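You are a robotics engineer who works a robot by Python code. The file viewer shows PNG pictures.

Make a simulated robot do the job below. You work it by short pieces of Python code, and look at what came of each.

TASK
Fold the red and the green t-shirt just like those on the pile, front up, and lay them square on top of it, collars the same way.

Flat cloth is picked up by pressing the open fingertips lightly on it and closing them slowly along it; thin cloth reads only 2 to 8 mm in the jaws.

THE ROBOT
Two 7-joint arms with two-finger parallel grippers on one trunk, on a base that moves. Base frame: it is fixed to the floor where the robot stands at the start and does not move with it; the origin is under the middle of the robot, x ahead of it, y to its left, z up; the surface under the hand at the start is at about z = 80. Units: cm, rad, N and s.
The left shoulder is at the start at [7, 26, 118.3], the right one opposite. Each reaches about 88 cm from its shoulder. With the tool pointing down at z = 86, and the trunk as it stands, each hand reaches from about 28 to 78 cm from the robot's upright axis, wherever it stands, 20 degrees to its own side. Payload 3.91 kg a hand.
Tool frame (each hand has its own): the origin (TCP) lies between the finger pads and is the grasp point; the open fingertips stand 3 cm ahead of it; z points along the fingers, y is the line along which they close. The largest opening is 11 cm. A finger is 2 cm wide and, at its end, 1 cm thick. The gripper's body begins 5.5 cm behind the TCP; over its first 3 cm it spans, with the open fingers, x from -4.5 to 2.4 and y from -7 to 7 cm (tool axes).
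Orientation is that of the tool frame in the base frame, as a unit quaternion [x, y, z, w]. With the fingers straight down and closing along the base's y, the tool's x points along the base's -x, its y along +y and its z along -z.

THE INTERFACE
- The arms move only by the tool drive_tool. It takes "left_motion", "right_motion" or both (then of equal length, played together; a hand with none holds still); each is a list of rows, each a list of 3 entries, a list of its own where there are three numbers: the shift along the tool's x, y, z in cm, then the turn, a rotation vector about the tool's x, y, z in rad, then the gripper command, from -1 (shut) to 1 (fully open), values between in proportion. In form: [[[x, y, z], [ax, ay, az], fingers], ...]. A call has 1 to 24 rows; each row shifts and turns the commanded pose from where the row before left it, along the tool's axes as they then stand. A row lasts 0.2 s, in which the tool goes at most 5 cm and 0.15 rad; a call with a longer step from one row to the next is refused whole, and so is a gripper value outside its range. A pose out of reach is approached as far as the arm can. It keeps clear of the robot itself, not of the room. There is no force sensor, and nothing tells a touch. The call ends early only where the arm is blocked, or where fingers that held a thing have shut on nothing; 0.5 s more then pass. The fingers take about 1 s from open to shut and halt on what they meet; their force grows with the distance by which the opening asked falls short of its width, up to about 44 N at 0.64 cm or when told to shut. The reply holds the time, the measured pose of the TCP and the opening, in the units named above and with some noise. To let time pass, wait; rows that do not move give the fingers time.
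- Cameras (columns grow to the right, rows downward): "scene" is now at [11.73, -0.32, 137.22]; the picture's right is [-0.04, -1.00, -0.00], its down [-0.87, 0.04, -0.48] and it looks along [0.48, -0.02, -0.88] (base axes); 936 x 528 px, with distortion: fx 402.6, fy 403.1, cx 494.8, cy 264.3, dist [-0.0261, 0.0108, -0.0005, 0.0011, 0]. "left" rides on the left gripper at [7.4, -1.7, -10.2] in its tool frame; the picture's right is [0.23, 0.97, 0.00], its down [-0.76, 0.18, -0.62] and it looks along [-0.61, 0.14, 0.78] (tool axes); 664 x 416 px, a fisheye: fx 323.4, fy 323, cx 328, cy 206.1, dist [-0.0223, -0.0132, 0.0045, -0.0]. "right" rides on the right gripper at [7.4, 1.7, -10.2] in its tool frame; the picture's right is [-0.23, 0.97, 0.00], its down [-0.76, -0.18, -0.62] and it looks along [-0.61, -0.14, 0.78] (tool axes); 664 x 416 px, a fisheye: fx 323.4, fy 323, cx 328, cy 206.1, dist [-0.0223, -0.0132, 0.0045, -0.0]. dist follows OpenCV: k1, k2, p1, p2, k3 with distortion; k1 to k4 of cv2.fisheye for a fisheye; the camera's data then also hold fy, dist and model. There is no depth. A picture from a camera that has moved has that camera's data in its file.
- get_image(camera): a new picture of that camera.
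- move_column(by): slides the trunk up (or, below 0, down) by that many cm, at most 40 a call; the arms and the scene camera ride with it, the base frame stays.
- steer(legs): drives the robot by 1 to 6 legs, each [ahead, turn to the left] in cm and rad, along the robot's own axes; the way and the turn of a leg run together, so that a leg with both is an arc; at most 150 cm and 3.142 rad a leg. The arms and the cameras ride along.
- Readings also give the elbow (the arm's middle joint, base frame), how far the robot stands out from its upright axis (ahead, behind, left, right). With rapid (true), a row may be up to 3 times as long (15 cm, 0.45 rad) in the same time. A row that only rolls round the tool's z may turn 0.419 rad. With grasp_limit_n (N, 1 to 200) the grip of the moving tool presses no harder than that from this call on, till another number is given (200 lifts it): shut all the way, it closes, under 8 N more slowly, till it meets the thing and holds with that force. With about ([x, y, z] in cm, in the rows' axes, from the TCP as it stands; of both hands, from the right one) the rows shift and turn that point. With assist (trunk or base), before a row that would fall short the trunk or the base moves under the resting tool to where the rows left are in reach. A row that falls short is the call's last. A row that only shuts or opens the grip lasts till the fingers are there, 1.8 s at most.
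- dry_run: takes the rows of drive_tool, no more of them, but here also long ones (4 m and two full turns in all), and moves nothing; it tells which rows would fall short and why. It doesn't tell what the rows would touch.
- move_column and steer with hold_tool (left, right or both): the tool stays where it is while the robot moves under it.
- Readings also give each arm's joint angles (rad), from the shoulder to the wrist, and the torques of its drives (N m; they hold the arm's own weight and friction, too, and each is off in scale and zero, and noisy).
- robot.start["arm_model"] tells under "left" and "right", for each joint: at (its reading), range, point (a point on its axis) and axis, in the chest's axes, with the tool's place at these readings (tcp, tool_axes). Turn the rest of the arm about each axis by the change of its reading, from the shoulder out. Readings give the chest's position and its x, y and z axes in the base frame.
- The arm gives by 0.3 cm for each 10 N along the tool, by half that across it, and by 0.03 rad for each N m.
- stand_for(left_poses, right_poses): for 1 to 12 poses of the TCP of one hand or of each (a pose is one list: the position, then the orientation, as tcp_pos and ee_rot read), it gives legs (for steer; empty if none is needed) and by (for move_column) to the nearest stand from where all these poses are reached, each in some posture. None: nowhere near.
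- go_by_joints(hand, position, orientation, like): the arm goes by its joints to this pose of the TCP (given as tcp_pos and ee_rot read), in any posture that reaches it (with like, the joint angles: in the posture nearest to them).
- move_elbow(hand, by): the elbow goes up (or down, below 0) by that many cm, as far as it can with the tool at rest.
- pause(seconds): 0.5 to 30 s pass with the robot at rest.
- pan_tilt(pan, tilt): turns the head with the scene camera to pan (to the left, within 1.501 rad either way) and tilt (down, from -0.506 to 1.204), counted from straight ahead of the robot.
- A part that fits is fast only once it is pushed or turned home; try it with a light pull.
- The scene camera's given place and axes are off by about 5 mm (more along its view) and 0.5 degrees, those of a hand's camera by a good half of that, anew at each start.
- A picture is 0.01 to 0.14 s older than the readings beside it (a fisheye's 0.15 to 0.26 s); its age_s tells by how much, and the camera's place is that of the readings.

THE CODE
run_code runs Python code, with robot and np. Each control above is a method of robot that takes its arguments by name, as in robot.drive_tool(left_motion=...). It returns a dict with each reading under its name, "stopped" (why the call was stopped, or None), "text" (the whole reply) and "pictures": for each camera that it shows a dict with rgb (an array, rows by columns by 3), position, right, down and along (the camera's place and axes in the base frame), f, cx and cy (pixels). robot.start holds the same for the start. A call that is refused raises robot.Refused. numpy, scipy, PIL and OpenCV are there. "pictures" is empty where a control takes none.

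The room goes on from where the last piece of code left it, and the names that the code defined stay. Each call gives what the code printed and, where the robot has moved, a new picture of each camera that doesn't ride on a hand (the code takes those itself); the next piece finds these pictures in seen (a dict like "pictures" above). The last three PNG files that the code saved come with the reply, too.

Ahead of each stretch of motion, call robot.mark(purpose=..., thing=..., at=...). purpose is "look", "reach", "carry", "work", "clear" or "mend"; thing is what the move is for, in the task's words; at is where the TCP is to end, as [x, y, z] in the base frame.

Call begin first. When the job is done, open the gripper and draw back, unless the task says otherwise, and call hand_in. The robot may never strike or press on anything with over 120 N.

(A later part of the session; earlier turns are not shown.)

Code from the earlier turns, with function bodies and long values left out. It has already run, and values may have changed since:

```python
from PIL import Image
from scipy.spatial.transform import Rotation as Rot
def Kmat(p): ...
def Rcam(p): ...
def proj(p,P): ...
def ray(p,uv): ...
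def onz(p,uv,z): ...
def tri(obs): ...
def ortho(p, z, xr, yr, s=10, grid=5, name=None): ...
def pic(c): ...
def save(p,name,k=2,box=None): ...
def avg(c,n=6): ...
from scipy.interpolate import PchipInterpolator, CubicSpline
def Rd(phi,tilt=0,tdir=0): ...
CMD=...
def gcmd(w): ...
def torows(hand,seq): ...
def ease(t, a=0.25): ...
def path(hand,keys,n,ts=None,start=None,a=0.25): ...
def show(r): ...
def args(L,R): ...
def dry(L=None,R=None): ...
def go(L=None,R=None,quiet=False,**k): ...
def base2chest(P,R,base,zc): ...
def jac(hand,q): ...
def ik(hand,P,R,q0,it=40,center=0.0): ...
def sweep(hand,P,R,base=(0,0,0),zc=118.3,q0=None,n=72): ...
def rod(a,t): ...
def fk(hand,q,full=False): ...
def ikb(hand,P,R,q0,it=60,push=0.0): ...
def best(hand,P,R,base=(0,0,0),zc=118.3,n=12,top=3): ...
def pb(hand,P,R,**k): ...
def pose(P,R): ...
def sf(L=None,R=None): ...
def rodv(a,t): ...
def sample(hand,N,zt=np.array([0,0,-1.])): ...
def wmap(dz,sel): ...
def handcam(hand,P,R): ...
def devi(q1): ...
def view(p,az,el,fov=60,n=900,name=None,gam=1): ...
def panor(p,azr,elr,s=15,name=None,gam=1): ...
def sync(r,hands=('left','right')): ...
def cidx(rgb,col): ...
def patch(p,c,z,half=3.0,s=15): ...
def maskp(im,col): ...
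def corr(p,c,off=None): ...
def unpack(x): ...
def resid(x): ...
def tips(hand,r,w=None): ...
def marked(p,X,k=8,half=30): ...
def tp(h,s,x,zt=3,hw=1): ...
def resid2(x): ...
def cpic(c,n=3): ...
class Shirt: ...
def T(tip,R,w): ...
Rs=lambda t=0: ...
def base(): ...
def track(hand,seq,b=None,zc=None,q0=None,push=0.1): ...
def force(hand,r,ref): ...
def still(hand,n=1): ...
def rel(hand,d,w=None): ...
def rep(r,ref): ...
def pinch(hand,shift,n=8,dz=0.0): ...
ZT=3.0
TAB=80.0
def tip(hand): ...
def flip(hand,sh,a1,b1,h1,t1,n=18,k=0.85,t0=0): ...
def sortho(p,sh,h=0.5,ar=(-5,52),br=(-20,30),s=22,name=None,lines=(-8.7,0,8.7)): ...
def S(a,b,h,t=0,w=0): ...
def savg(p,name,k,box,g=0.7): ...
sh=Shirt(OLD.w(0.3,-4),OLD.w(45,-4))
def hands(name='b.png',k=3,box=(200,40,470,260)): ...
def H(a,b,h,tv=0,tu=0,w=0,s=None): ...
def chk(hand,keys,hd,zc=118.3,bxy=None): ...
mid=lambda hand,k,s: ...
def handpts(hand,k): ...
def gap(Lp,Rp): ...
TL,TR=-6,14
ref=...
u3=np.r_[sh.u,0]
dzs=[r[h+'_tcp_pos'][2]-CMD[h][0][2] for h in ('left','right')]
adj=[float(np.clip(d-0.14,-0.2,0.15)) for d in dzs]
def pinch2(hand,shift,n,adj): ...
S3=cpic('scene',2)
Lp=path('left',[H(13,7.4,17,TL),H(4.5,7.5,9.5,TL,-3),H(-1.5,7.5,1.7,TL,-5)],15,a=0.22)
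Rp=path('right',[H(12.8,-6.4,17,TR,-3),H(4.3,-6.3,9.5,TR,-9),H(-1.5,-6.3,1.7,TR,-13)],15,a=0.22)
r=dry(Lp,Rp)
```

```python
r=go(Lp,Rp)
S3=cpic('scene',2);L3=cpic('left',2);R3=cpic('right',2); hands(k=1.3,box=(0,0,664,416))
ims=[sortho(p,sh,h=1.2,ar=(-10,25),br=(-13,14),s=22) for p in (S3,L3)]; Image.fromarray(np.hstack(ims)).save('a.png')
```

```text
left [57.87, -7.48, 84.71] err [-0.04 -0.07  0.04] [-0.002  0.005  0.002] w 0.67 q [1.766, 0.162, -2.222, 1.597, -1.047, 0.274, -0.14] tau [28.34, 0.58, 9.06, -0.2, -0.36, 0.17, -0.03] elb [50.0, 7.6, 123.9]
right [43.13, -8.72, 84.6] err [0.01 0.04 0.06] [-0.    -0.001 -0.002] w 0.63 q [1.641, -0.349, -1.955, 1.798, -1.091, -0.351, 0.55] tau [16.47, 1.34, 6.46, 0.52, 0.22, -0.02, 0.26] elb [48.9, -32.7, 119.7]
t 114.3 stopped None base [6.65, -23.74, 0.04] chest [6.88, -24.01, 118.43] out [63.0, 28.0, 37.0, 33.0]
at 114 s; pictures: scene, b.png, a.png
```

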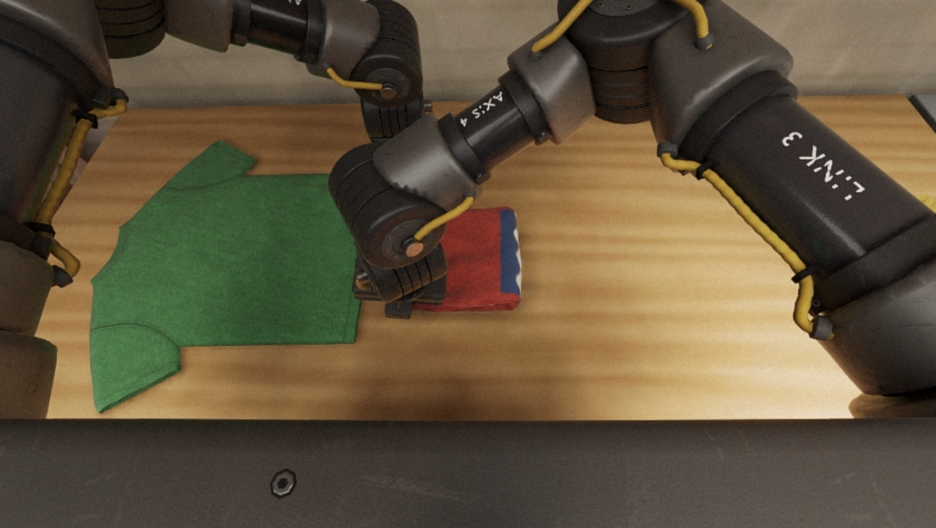

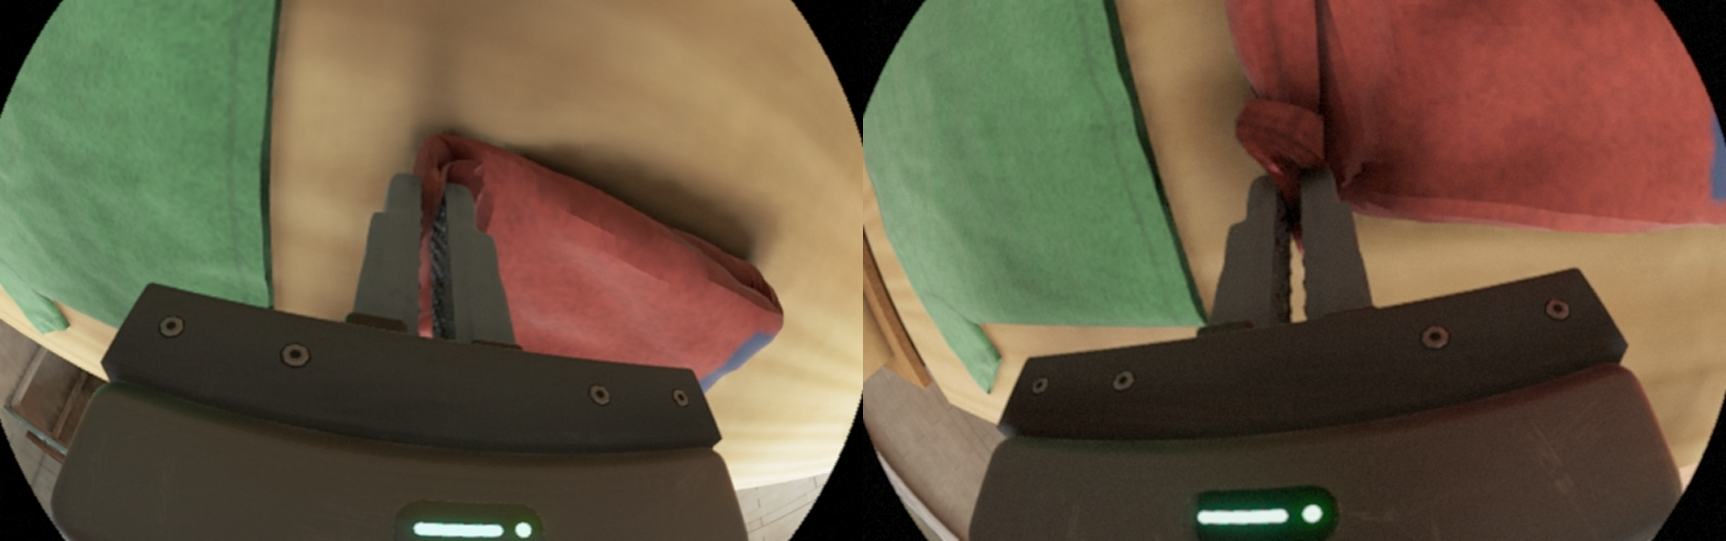

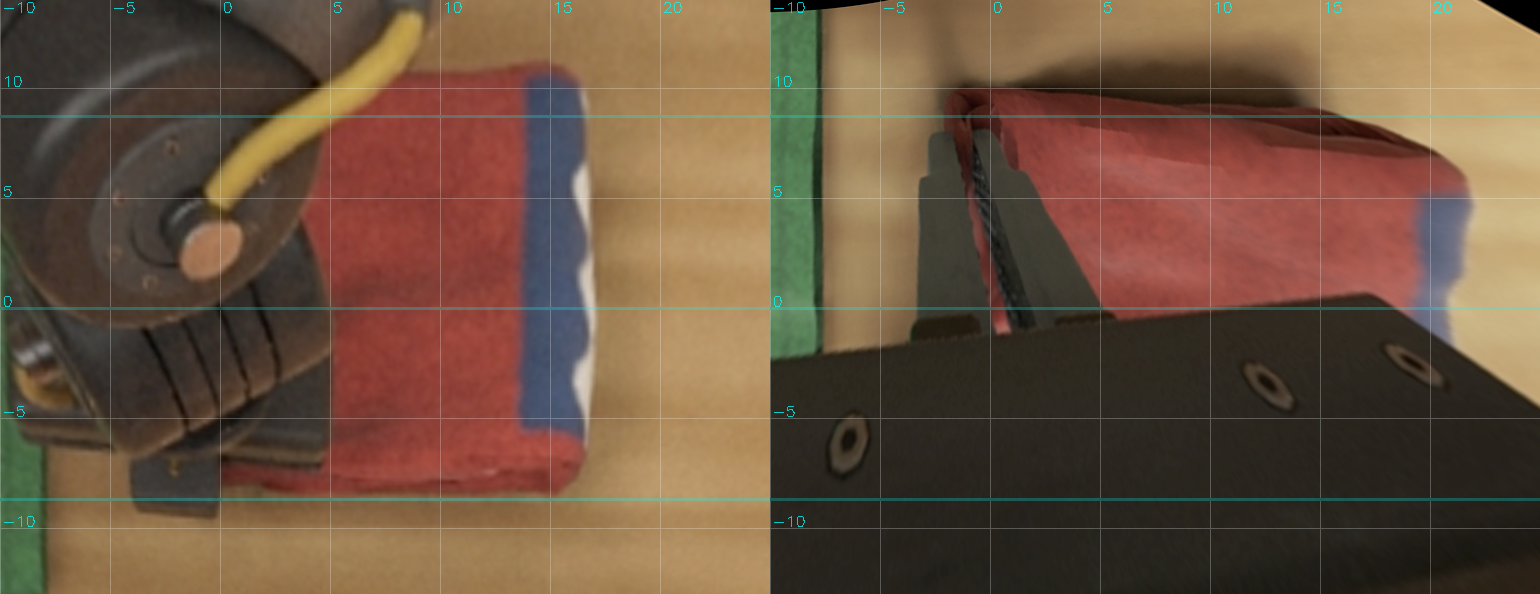

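```python
def low(k,side=None):
    "height over the table of the lowest fingertip corner (side: +1 the finger toward the hem, -1 the other)"
    P=np.array([[x,s*(k[2]/2+t),ZT] for s in (-1,1) for t in (0.1,0.7) for x in (-1,1)]); W=k[0]+k[1].apply(P)
    if side: W=W[side*((W[:,:2]-(k[0]+k[1].apply([0,0,ZT]))[:2])@sh.u)>0]
    return W[:,2].min()-TAB
def HL(a,b,h,tv,tu,w,side=None):
    k=H(a,b,h,tv,tu,w); return H(a,b,h+h-low(k,side),tv,tu,w)
Lp=path('left',[HL(-2.8,7.4,1.6,TL,-5,3.0,1)],5,a=0.15); Rp=path('right',[HL(-2.8,-6.2,1.5,TR,-15,3.0,1)],5,a=0.15)
Lp+=path('left',[HL(-4,7.3,1.3,TL,-7,3.0,1),HL(-7.8,7.2,1.2,TL,-12,3.0,1),H(-7.5,7.2,5.5,TL,-10,3.5),H(2,7.3,8,TL,-4,4.5),H(11,7.3,8,TL,0,5)],19,start=Lp[-1],ts=[0.1,0.36,0.55,0.78,1],a=0.1)
Rp+=path('right',[HL(-4,-6.1,1.25,TR,-19,3.0,1),HL(-7.6,-6.0,1.15,TR,-27,3.0,1),H(-7.3,-6.0,5.5,TR,-24,3.5),H(2,-6.1,8,TR,-10,4.5),H(11,-6.1,8,TR,0,5)],19,start=Lp and Rp[-1],ts=[0.1,0.36,0.55,0.78,1],a=0.1)
print('gap',gap(Lp,Rp),min(low(k) for k in Lp),min(low(k) for k in Rp)); r=dry(Lp,Rp)
if 'every row' in r['text']:
    robot.mark(purpose='clear',thing='red t-shirt: let go of the hem and brush it flat',at=Lp[-1][0].round(1).tolist())
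    ref=go(Lp,Rp); S3=cpic('scene',2);L3=cpic('left',2);R3=cpic('right',2); hands(k=1.3,box=(0,0,664,416))
    ims=[sortho(p,sh,h=2.5,ar=(-10,22),br=(-12,13),s=17) for p in (S3,L3,R3)]; Image.fromarray(np.hstack(ims)).save('a.png')
```

```text
gap 3.3 1.2009459893597523 1.1512541512782093
left_motion max step 3.03 0.027
right_motion max step 2.87 0.062
every row is in reach
left [58.47, -19.7, 91.03] err [-0.02 -0.06  0.05] [-0.003 -0.003 -0.002] w 5.0 q [1.801, -0.016, -2.014, 1.459, -1.155, 0.379, -0.07] tau [28.11, 2.07, 9.89, -1.1, -0.12, 0.27, -0.12] elb [50.0, 0.5, 125.7]
right [44.04, -20.54, 90.97] err [-0.04  0.02  0.06] [ 0.    -0.002 -0.001] w 5.0 q [1.883, -0.215, -1.936, 2.114, -1.206, -0.14, 0.7] tau [16.48, 3.69, 5.26, 0.13, -0.37, 0.01, 0.19] elb [49.4, -37.3, 128.5]
t 120.0 stopped None base [6.65, -23.74, 0.04] chest [6.9, -24.05, 118.33] out [63.0, 28.0, 32.0, 33.0]
at 120 s; pictures: scene, b.png, a.png
```

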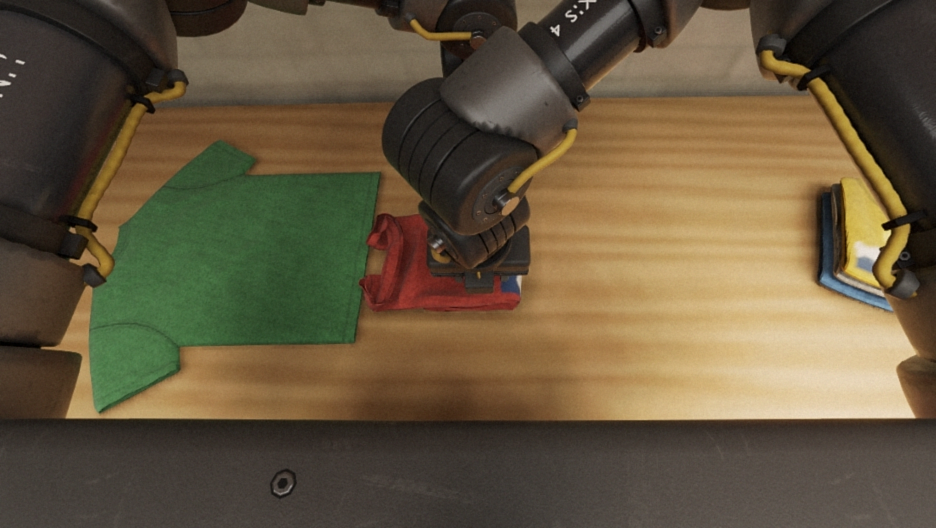

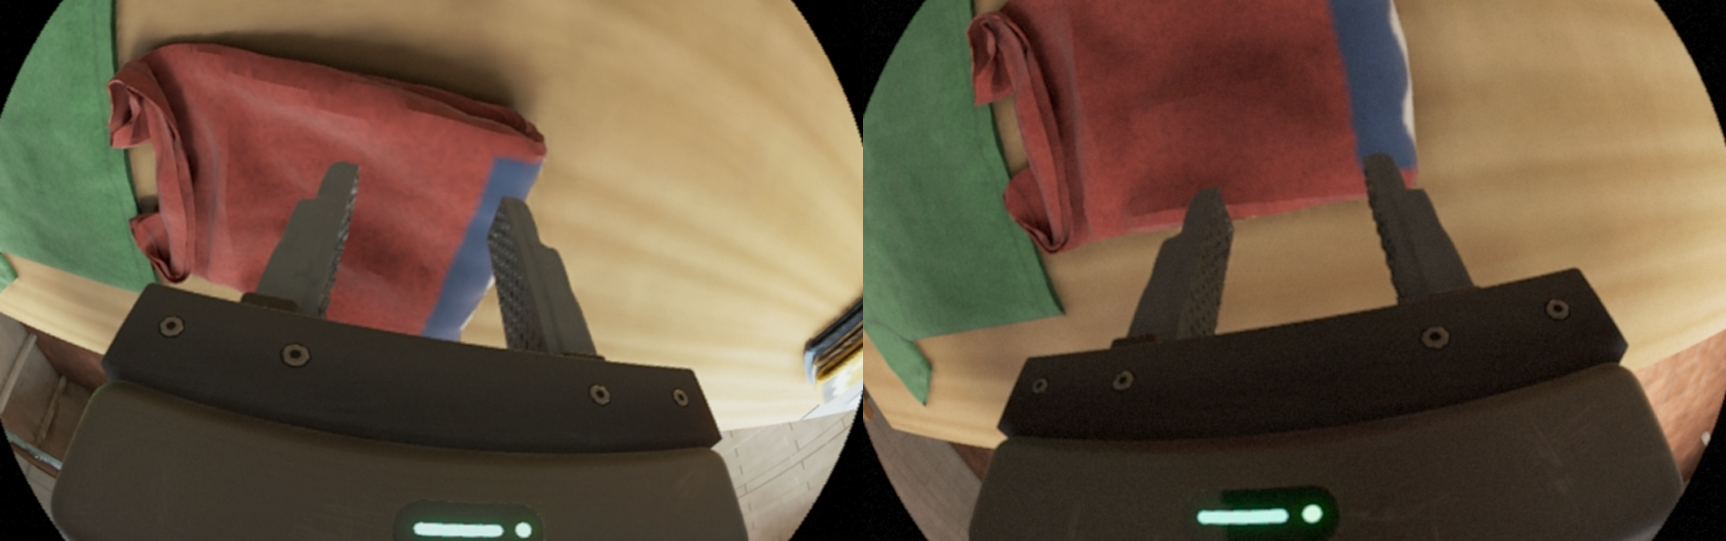

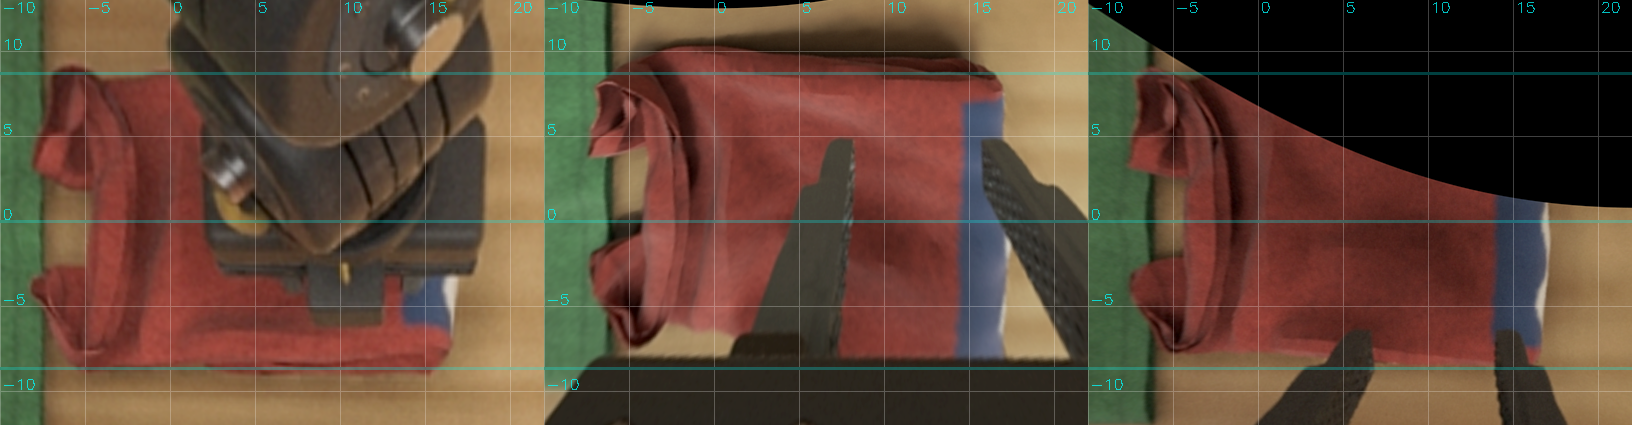

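```python
Lp=path('left',[H(4,4.5,6.5,TL-3,3,2.5),H(1.2,1.2,3.5,TL-3,3,1.3),H(0.0,0.6,1.45,TL-3,3,1.3),H(-2.2,0.6,1.05,TL-3,0,1.3),H(-8.3,0.6,0.95,TL-3,0,1.3),H(-9,1.2,3.5,TL-2,0,2),H(-3,4.5,7.5,TL,0,3.5)],24,ts=[0.17,0.29,0.39,0.49,0.74,0.85,1],a=0.1)
print('gap',gap(Lp,still('right',24))); r=dry(Lp)
if 'every row' in r['text'] and gap(Lp,still('right',24))>2.4:
    robot.mark(purpose='mend',thing='red t-shirt: stroke the turned-back hem flat',at=Lp[-1][0].round(1).tolist())
    go(Lp); S3=cpic('scene',2);L3=cpic('left',2);R3=cpic('right',2); hands(k=1.3,box=(0,0,664,416))
    ims=[sortho(p,sh,h=1.2,ar=(-12,20),br=(-12,13),s=17) for p in (S3,L3,R3)]; Image.fromarray(np.hstack(ims)).save('a.png')
```

```text
gap 1.7
left_motion max step 2.73 0.024
every row is in reach
at 120 s; pictures: scene
```

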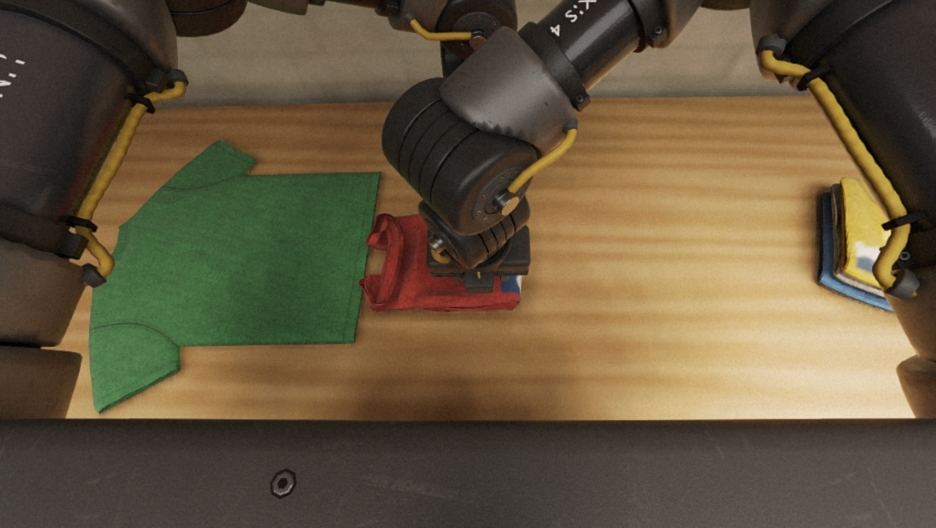

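```python
Rp=path('right',[H(13.5,-7.5,7.5,TR,0,5)],5); Rp+= [Rp[-1]]*19
print('gap',gap(Lp,Rp)); r=dry(Lp,Rp)
if 'every row' in r['text'] and gap(Lp,Rp)>2.4:
    robot.mark(purpose='mend',thing='red t-shirt: stroke the turned-back hem flat',at=Lp[-1][0].round(1).tolist())
    go(Lp,Rp); S3=cpic('scene',2);L3=cpic('left',2);R3=cpic('right',2); hands(k=1.3,box=(0,0,664,416))
    ims=[sortho(p,sh,h=1.2,ar=(-12,20),br=(-12,13),s=17) for p in (S3,L3,R3)]; Image.fromarray(np.hstack(ims)).save('a.png')
```

```text
gap 3.9
left_motion max step 2.73 0.024
right_motion max step 0.78 0.0
every row is in reach
left [54.79, -5.9, 90.51] err [-0.01 -0.05  0.03] [-0.001  0.003  0.004] w 3.4 q [1.829, 0.346, -2.051, 1.826, -1.147, 0.25, -0.098] tau [26.78, 0.76, 10.2, -0.62, -0.12, 0.31, -0.11] elb [48.0, 14.0, 126.3]
right [42.81, -23.13, 90.41] err [-0.03  0.02 -0.  ] [ 0.    -0.002  0.   ] w 5.0 q [1.873, -0.187, -1.953, 2.218, -1.216, -0.192, 0.768] tau [16.75, 3.86, 5.14, 0.75, -0.33, 0.01, 0.21] elb [49.9, -38.4, 128.2]
t 125.2 stopped None base [6.65, -23.74, 0.04] chest [6.9, -24.02, 118.35] out [60.0, 28.0, 43.0, 33.0]
at 125 s; pictures: scene, b.png, a.png
```

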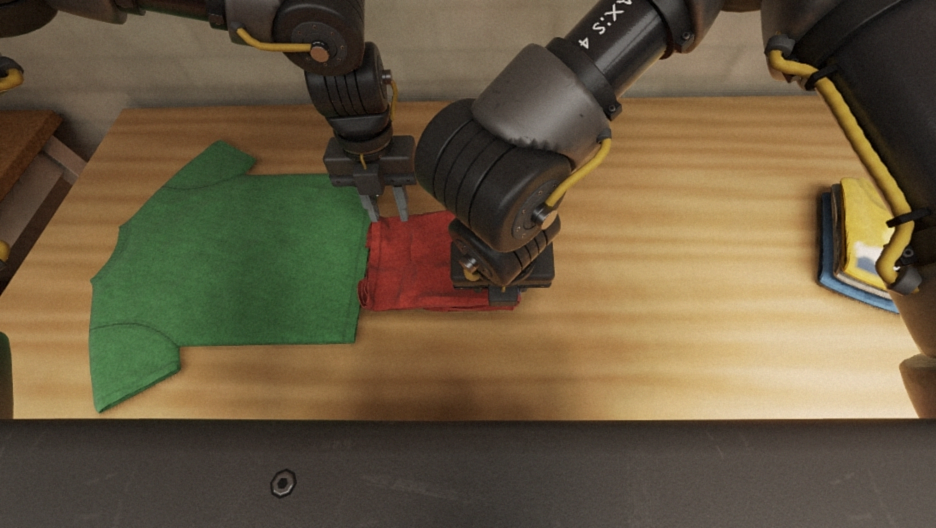

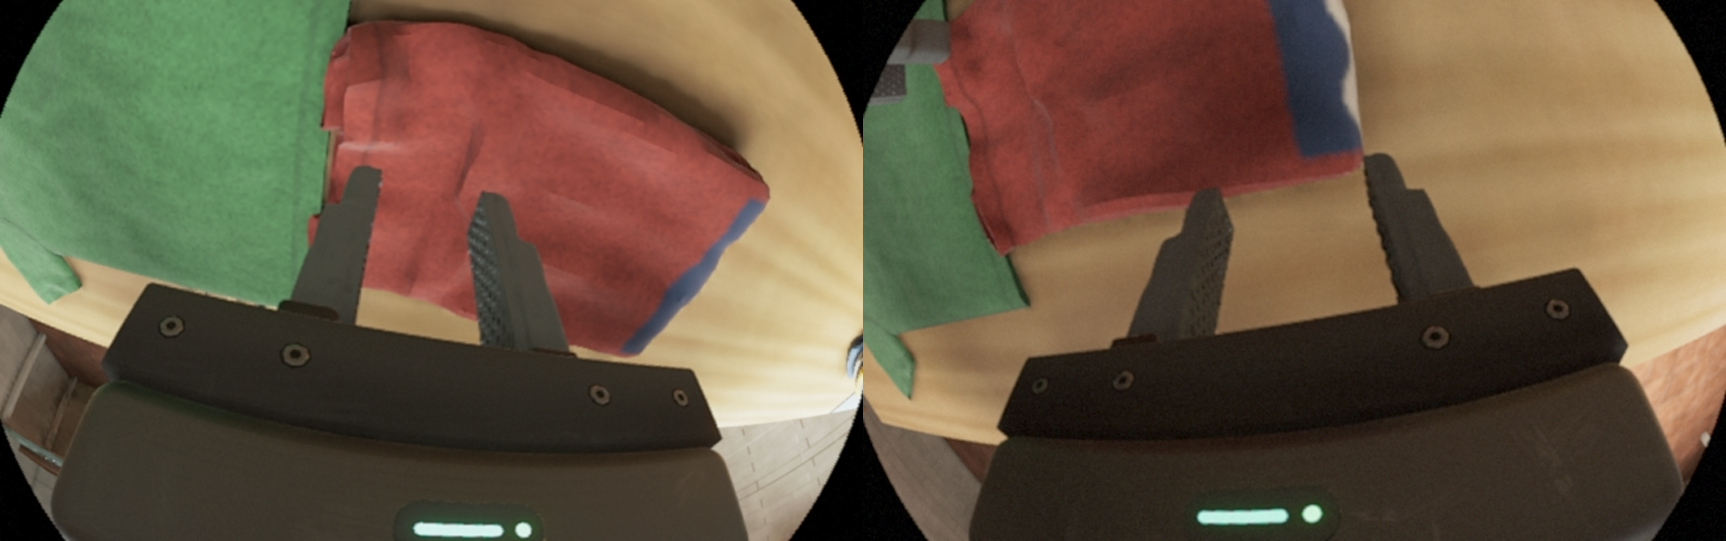

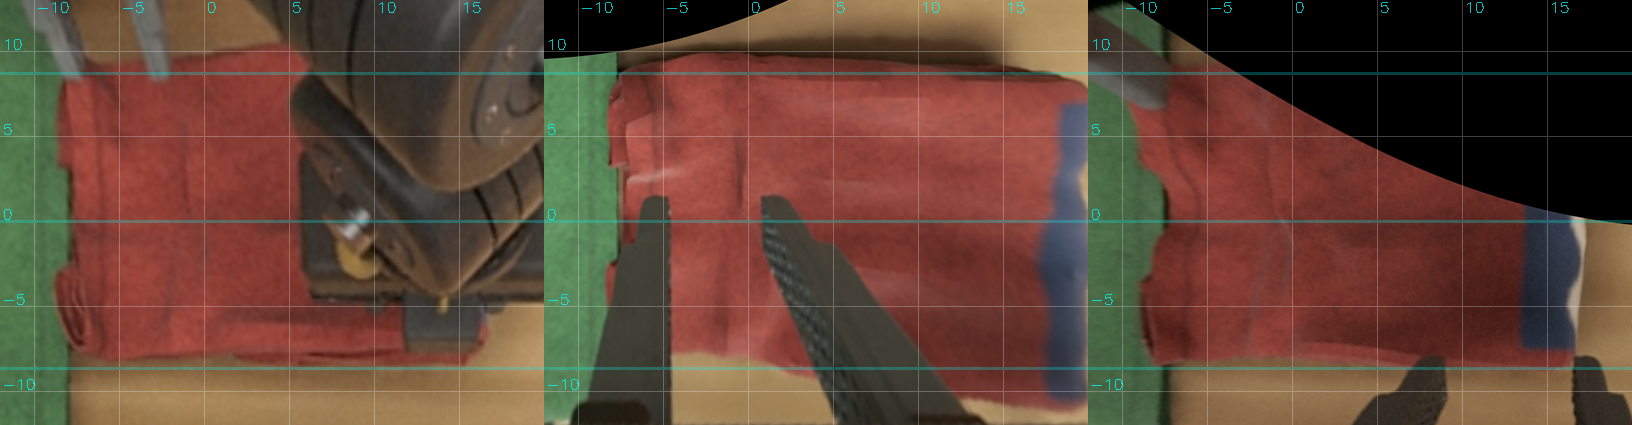

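```python
Lp=path('left',[H(10,7.4,7.3,TL,0,4.6),H(13.5,7.5,5.0,TL,0,4.6),H(13.6,7.5,1.9,TL,0,4.6)],15,ts=[0.5,0.72,1],a=0.2)
Rp=path('right',[H(13.6,-6.4,7.0,TR,0,4.6),H(13.6,-5.9,5.0,TR,0,4.6),H(13.6,-5.9,2.0,TR,0,4.6)],15,ts=[0.5,0.72,1],a=0.2)
print('gap',gap(Lp,Rp)); r=dry(Lp,Rp)
if 'every row' in r['text'] and gap(Lp,Rp)>2.4:
    robot.mark(purpose='reach',thing='red t-shirt: its middle, at both sides',at=Lp[-1][0].round(1).tolist())
    ref=go(Lp,Rp); L3=cpic('left',2);R3=cpic('right',2); hands(k=2,box=(120,0,540,280))
```

```text
gap 3.9
left_motion max step 2.44 0.0
right_motion max step 0.94 0.0
every row is in reach
left [58.8, -22.23, 84.95] err [-0.06 -0.01  0.07] [ 0.004 -0.     0.004] w 4.51 q [1.676, -0.11, -2.065, 1.307, -1.119, 0.332, -0.105] tau [28.61, 2.04, 9.25, -0.77, -0.18, 0.25, -0.13] elb [50.3, -3.0, 120.9]
right [44.44, -23.09, 84.91] err [-0.01  0.06 -0.  ] [-0.002 -0.002 -0.002] w 4.62 q [1.737, -0.185, -2.059, 2.1, -1.19, -0.305, 0.653] tau [17.04, 1.89, 5.37, 0.91, -0.23, 0.02, 0.22] elb [51.0, -38.6, 123.0]
t 128.9 stopped None base [6.65, -23.74, 0.04] chest [6.9, -24.02, 118.42] out [63.0, 28.0, 32.0, 33.0]
at 129 s; pictures: scene, b.png
```

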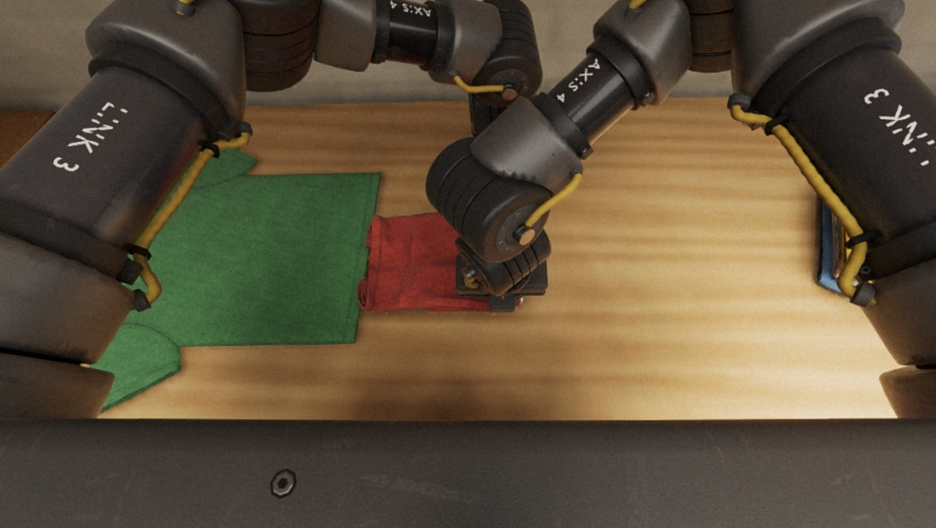

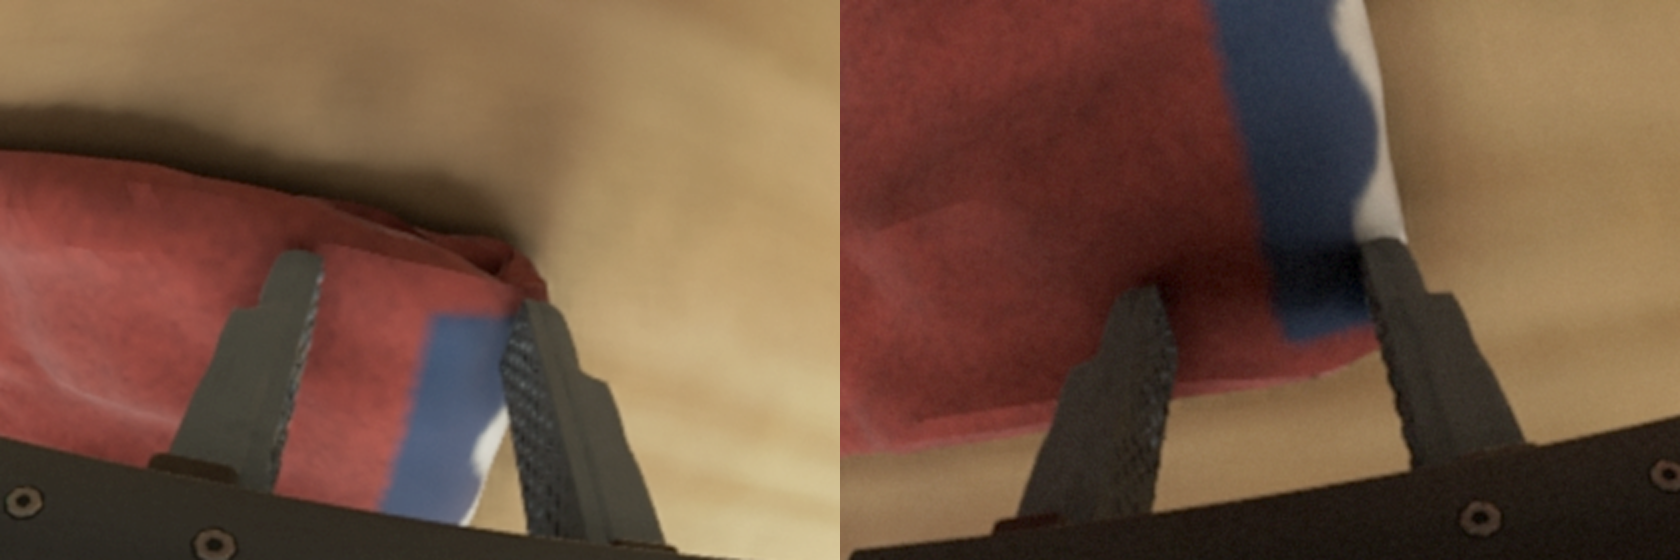

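```python
def settle(want=0.09,steps=(0.5,0.2,0.15,0.15),base0=None):
    "lower both hands in small steps until each gives by `want`"
    done={'left':False,'right':False}
    for d in steps:
        seq={h:[rel(h,[0,0,0 if done[h] else -d])] for h in done}
        r=go(seq['left'],seq['right'],quiet=True)
        for h in done: done[h]=r[h+'_tcp_pos'][2]-CMD[h][0][2]>=want
        print({h:(round(tip(h)[2]-TAB,2),round(r[h+'_tcp_pos'][2]-CMD[h][0][2],2)) for h in done})
        if all(done.values()): break
    return r
robot.mark(purpose='reach',thing='red t-shirt: pinch its middle at both sides',at=sh.w(13.6,7.5,4.2).round(1).tolist())
r=settle(0.09,(0.55,0.2,0.15))
L3=cpic('left',1);R3=cpic('right',1); hands('a.png',k=2,box=(120,0,540,280))
```

```text
{'left': (np.float64(1.35), np.float64(0.09)), 'right': (np.float64(1.45), np.float64(0.1))}
{'left': (np.float64(1.15), np.float64(0.2)), 'right': (np.float64(1.45), np.float64(0.06))}
{'left': (np.float64(1.15), np.float64(0.18)), 'right': (np.float64(1.3), np.float64(0.09))}
at 131 s; pictures: scene, a.png
```

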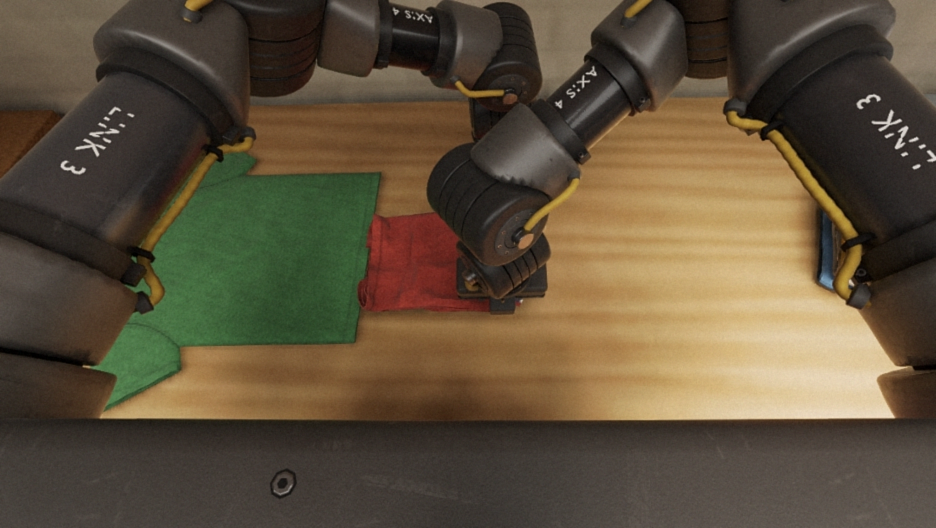

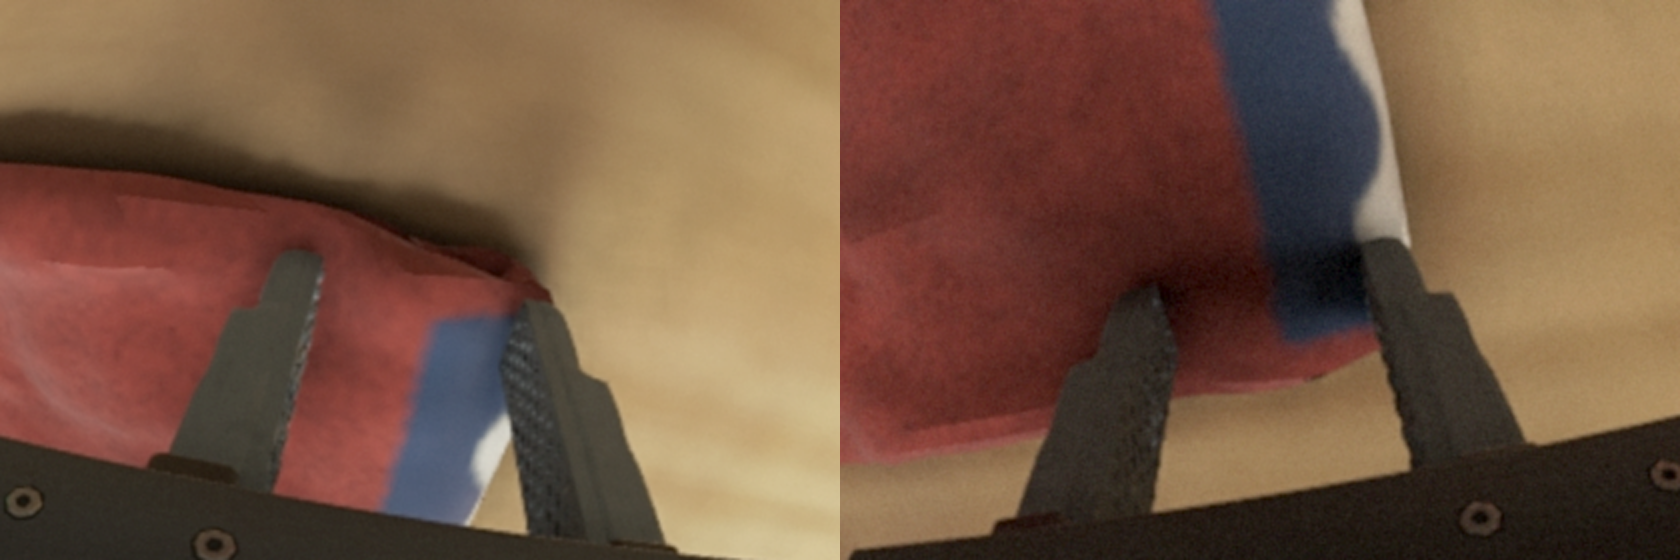

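```python
r=go(pinch2('left',-1.5*u3,8,0.07),pinch2('right',-1.5*u3,8,0.0),grasp_limit_n=25)
L3=cpic('left',2);R3=cpic('right',2); hands('a.png',k=2,box=(120,0,540,280))
```

```text
left [58.63, -20.72, 84.33] err [-0.13  0.    0.13] [-0.004  0.001  0.004] w 0.59 q [1.667, -0.066, -2.065, 1.349, -1.107, 0.305, -0.108] tau [26.93, 2.92, 8.77, -1.24, -0.1, 0.05, -0.18] elb [50.5, -1.4, 120.5]
right [44.36, -21.63, 84.33] err [0.01 0.02 0.12] [-0.001 -0.    -0.004] w 0.74 q [1.717, -0.216, -2.056, 2.049, -1.192, -0.295, 0.642] tau [15.91, 1.78, 5.29, 1.31, 0.1, 0.17, 0.23] elb [50.7, -37.4, 122.3]
t 137.8 stopped None base [6.65, -23.74, 0.04] chest [6.85, -24.02, 118.42] out [63.0, 28.0, 32.0, 33.0]
at 138 s; pictures: scene, a.png
```

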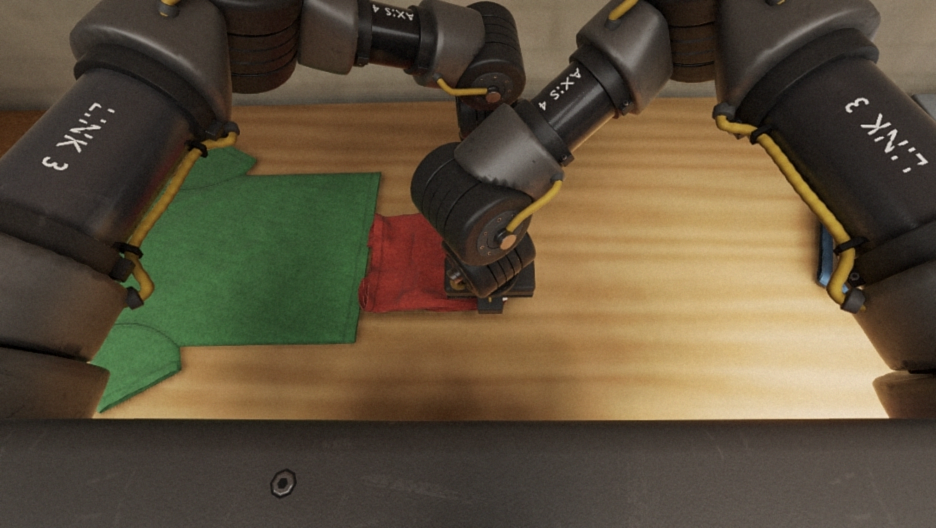

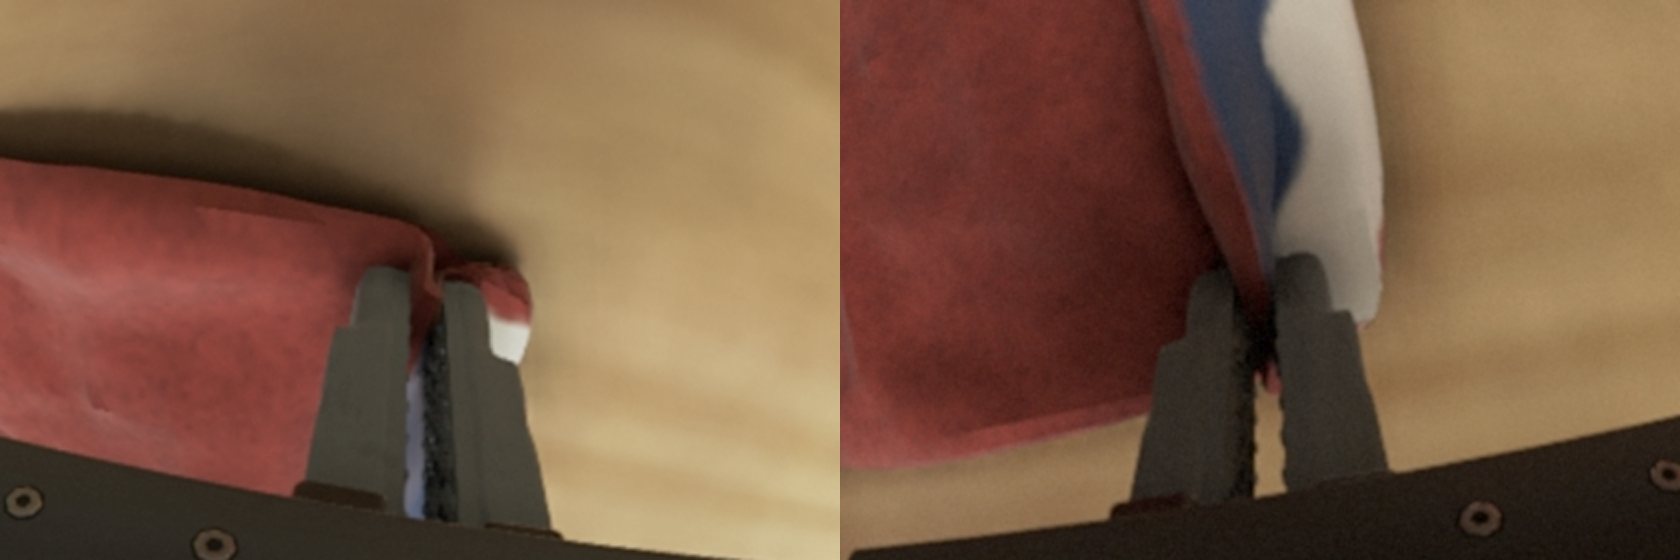

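```python
Lp=path('left',[H(11,7.5,8,TL),H(8.5,7.5,18,TL),H(8.5,7.5,27,TL)],18,a=0.25)
Rp=path('right',[H(11,-5.9,8.1,TR),H(8.5,-5.9,18.1,TR),H(8.5,-5.9,27.1,TR)],18,a=0.25)
print('gap',gap(Lp,Rp)); r=dry(Lp,Rp)
if 'every row' in r['text']:
    robot.mark(purpose='carry',thing='red t-shirt: lift it by its middle',at=Lp[-1][0].round(1).tolist())
    go(Lp,Rp); L3=cpic('left',1);R3=cpic('right',1); hands(k=1.3,box=(0,0,664,416))
```

```text
gap 3.9
left_motion max step 1.97 0.0
right_motion max step 1.97 0.0
every row is in reach
left [58.46, -17.1, 110.01] err [-0.07  0.03  0.03] [-0.003 -0.001  0.002] w 0.59 q [2.203, 0.031, -2.028, 1.478, -1.213, 0.773, -0.127] tau [26.13, 5.15, 8.03, -2.9, -0.11, 0.31, -0.11] elb [44.21, 2.0, 139.7]
right [44.11, -18.06, 110.04] err [-0.01 -0.    0.03] [ 0.001  0.002 -0.003] w 0.7 q [2.29, -0.117, -1.648, 2.018, -1.232, 0.363, 0.59] tau [14.85, 7.51, 5.17, -2.82, -0.34, 0.11, 0.28] elb [42.8, -41.0, 142.7]
t 141.7 stopped None base [6.65, -23.74, 0.04] chest [6.9, -24.02, 118.38] out [63.0, 28.0, 33.0, 32.0]
at 142 s; pictures: scene, b.png
```

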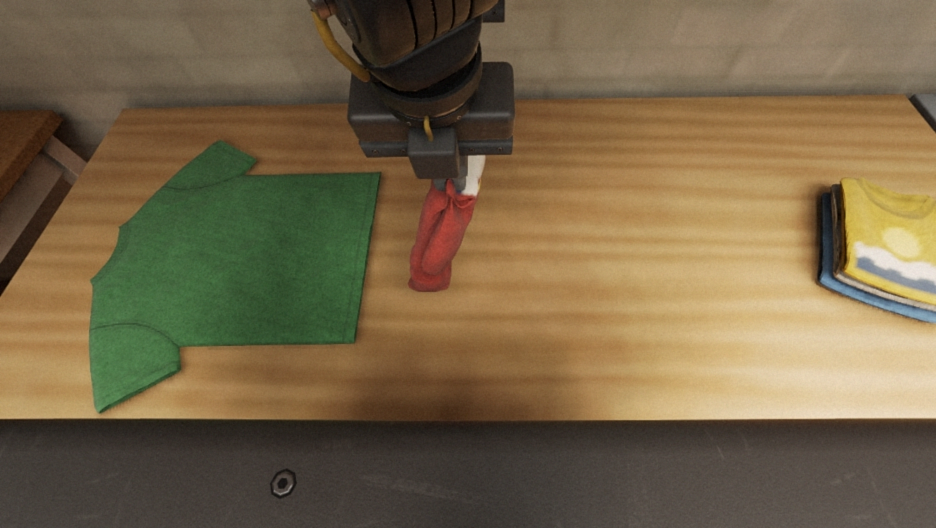

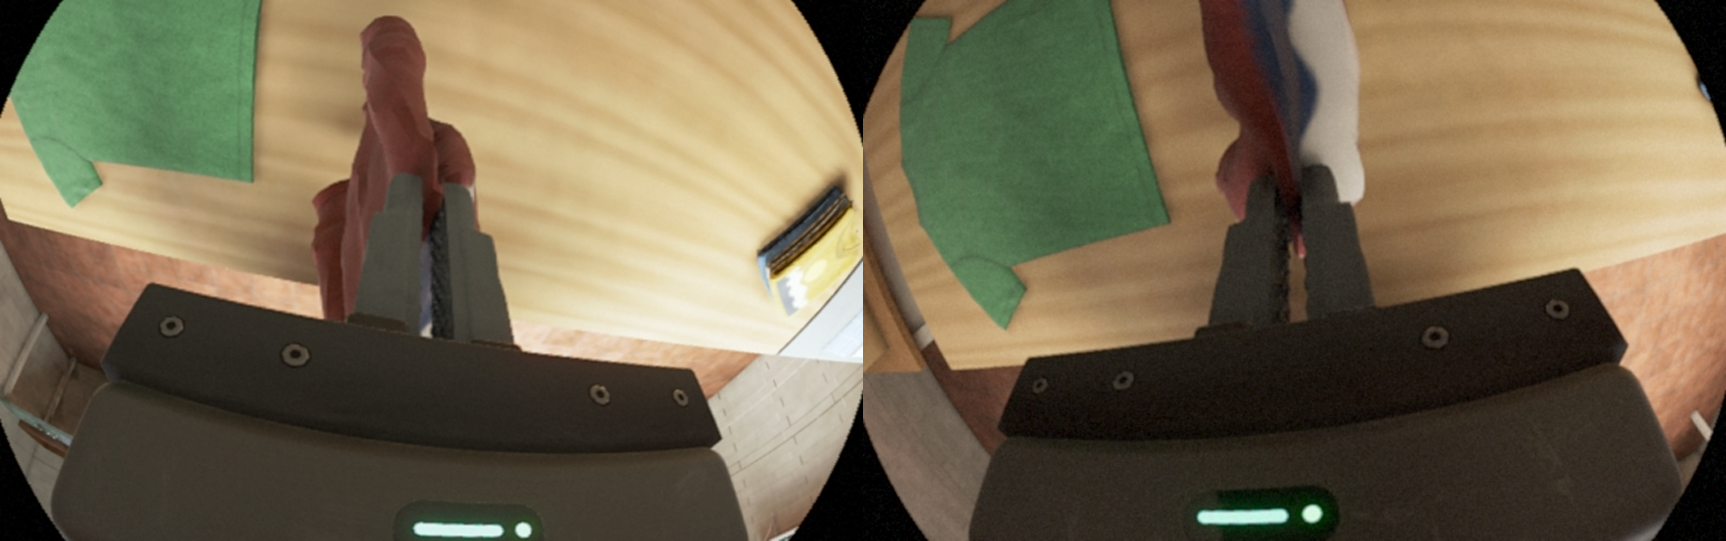

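```python
def tips2(): return tip('left'),tip('right')
def rigid(keys,n,ts=None,a=0.25):
    "move both hands as one: keys = (midpoint of the tips, yaw change deg, pitch deg about the line between the hands (+: fingers lean forward))"
    tl,tr=tips2(); M=(tl+tr)/2; ax=(tl-tr); ax[2]=0; ax/=np.linalg.norm(ax)
    K=np.array([np.r_[M,0,0]]+[np.r_[k[0],k[1],k[2]] for k in keys],float)
    if ts is None: d=np.r_[0,np.cumsum(np.linalg.norm(np.diff(K[:,:3],axis=0),axis=1)+1e-3)]; TT=d/d[-1]
    else: TT=np.r_[0,ts]
    X=PchipInterpolator(TT,K)(np.clip(ease(np.arange(1,n+1)/n,a),0,1)); out={'left':[],'right':[]}
    for x in X:
        Q=Rot.from_euler('z',x[3],degrees=True)*Rot.from_rotvec(-ax*np.radians(x[4]))
        for h in out: out[h].append((x[:3]+Q.apply(CMD[h][0]-M),Q*CMD[h][1],CMD[h][2]))
    return out['left'],out['right']
def pairyaw():
    tl,tr=tips2(); return np.degrees(np.arctan2(*(tl-tr)[1::-1]))-90
bx,by,hd=base(); tgt=np.array([bx+48*np.cos(hd),by+48*np.sin(hd),TAB+27.5])
Lp,Rp=rigid([(tgt,np.degrees(hd)-pairyaw(),0)],21)
r=dry(Lp,Rp)
if 'every row' in r['text']:
    robot.mark(purpose='carry',thing='red t-shirt: to the pile',at=Lp[-1][0].round(1).tolist())
    go(Lp,Rp)
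    r=robot.move_column(by=6); sync(r); show(r)
    S3=cpic('scene',3); savg(S3,'a.png',4,(370,0,640,330),0.8)
```

```text
left_motion max step 0.47 0.098
right_motion max step 1.09 0.098
every row is in reach
left [54.54, -15.14, 110.41] err [-0.04 -0.05 -0.02] [ 0.    -0.001 -0.   ] w 0.59 q [2.187, 0.243, -1.843, 1.817, -1.187, 0.548, 1.627] tau [23.4, 3.55, 9.14, -2.63, 0.0, 0.28, -0.13] elb [43.5, 9.7, 139.4]
right [55.12, -29.56, 110.46] err [-0.04 -0.04 -0.  ] [-0.001  0.003  0.003] w 0.67 q [2.178, 0.354, -1.854, 1.887, -1.052, 0.518, -1.487] tau [19.58, 1.48, 6.1, -2.81, 0.61, 0.24, 0.11] elb [45.9, -58.7, 138.5]
t 147.7 stopped None base [6.65, -23.74, 0.04] chest [6.91, -24.03, 118.4] out [54.0, 28.0, 38.0, 43.0]
left [54.59, -15.15, 116.3] err [0. 0. 0.] [0. 0. 0.] w 0.59 q [2.189, 0.241, -1.852, 1.82, -1.176, 0.548, 1.63] tau [24.93, 3.77, 9.98, -1.93, -0.14, 0.31, -0.06] elb [43.5, 9.7, 145.5]
right [55.17, -29.53, 116.36] err [0. 0. 0.] [0. 0. 0.] w 0.67 q [2.178, 0.353, -1.857, 1.888, -1.047, 0.517, -1.484] tau [19.57, 1.83, 6.68, -2.81, 0.5, 0.3, 0.1] elb [45.9, -58.7, 144.6]
t 149.1 stopped None base [6.65, -23.74, 0.04] chest [6.97, -24.02, 124.46] out [54.0, 28.0, 38.0, 43.0]
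at 149 s; pictures: scene, a.png
```

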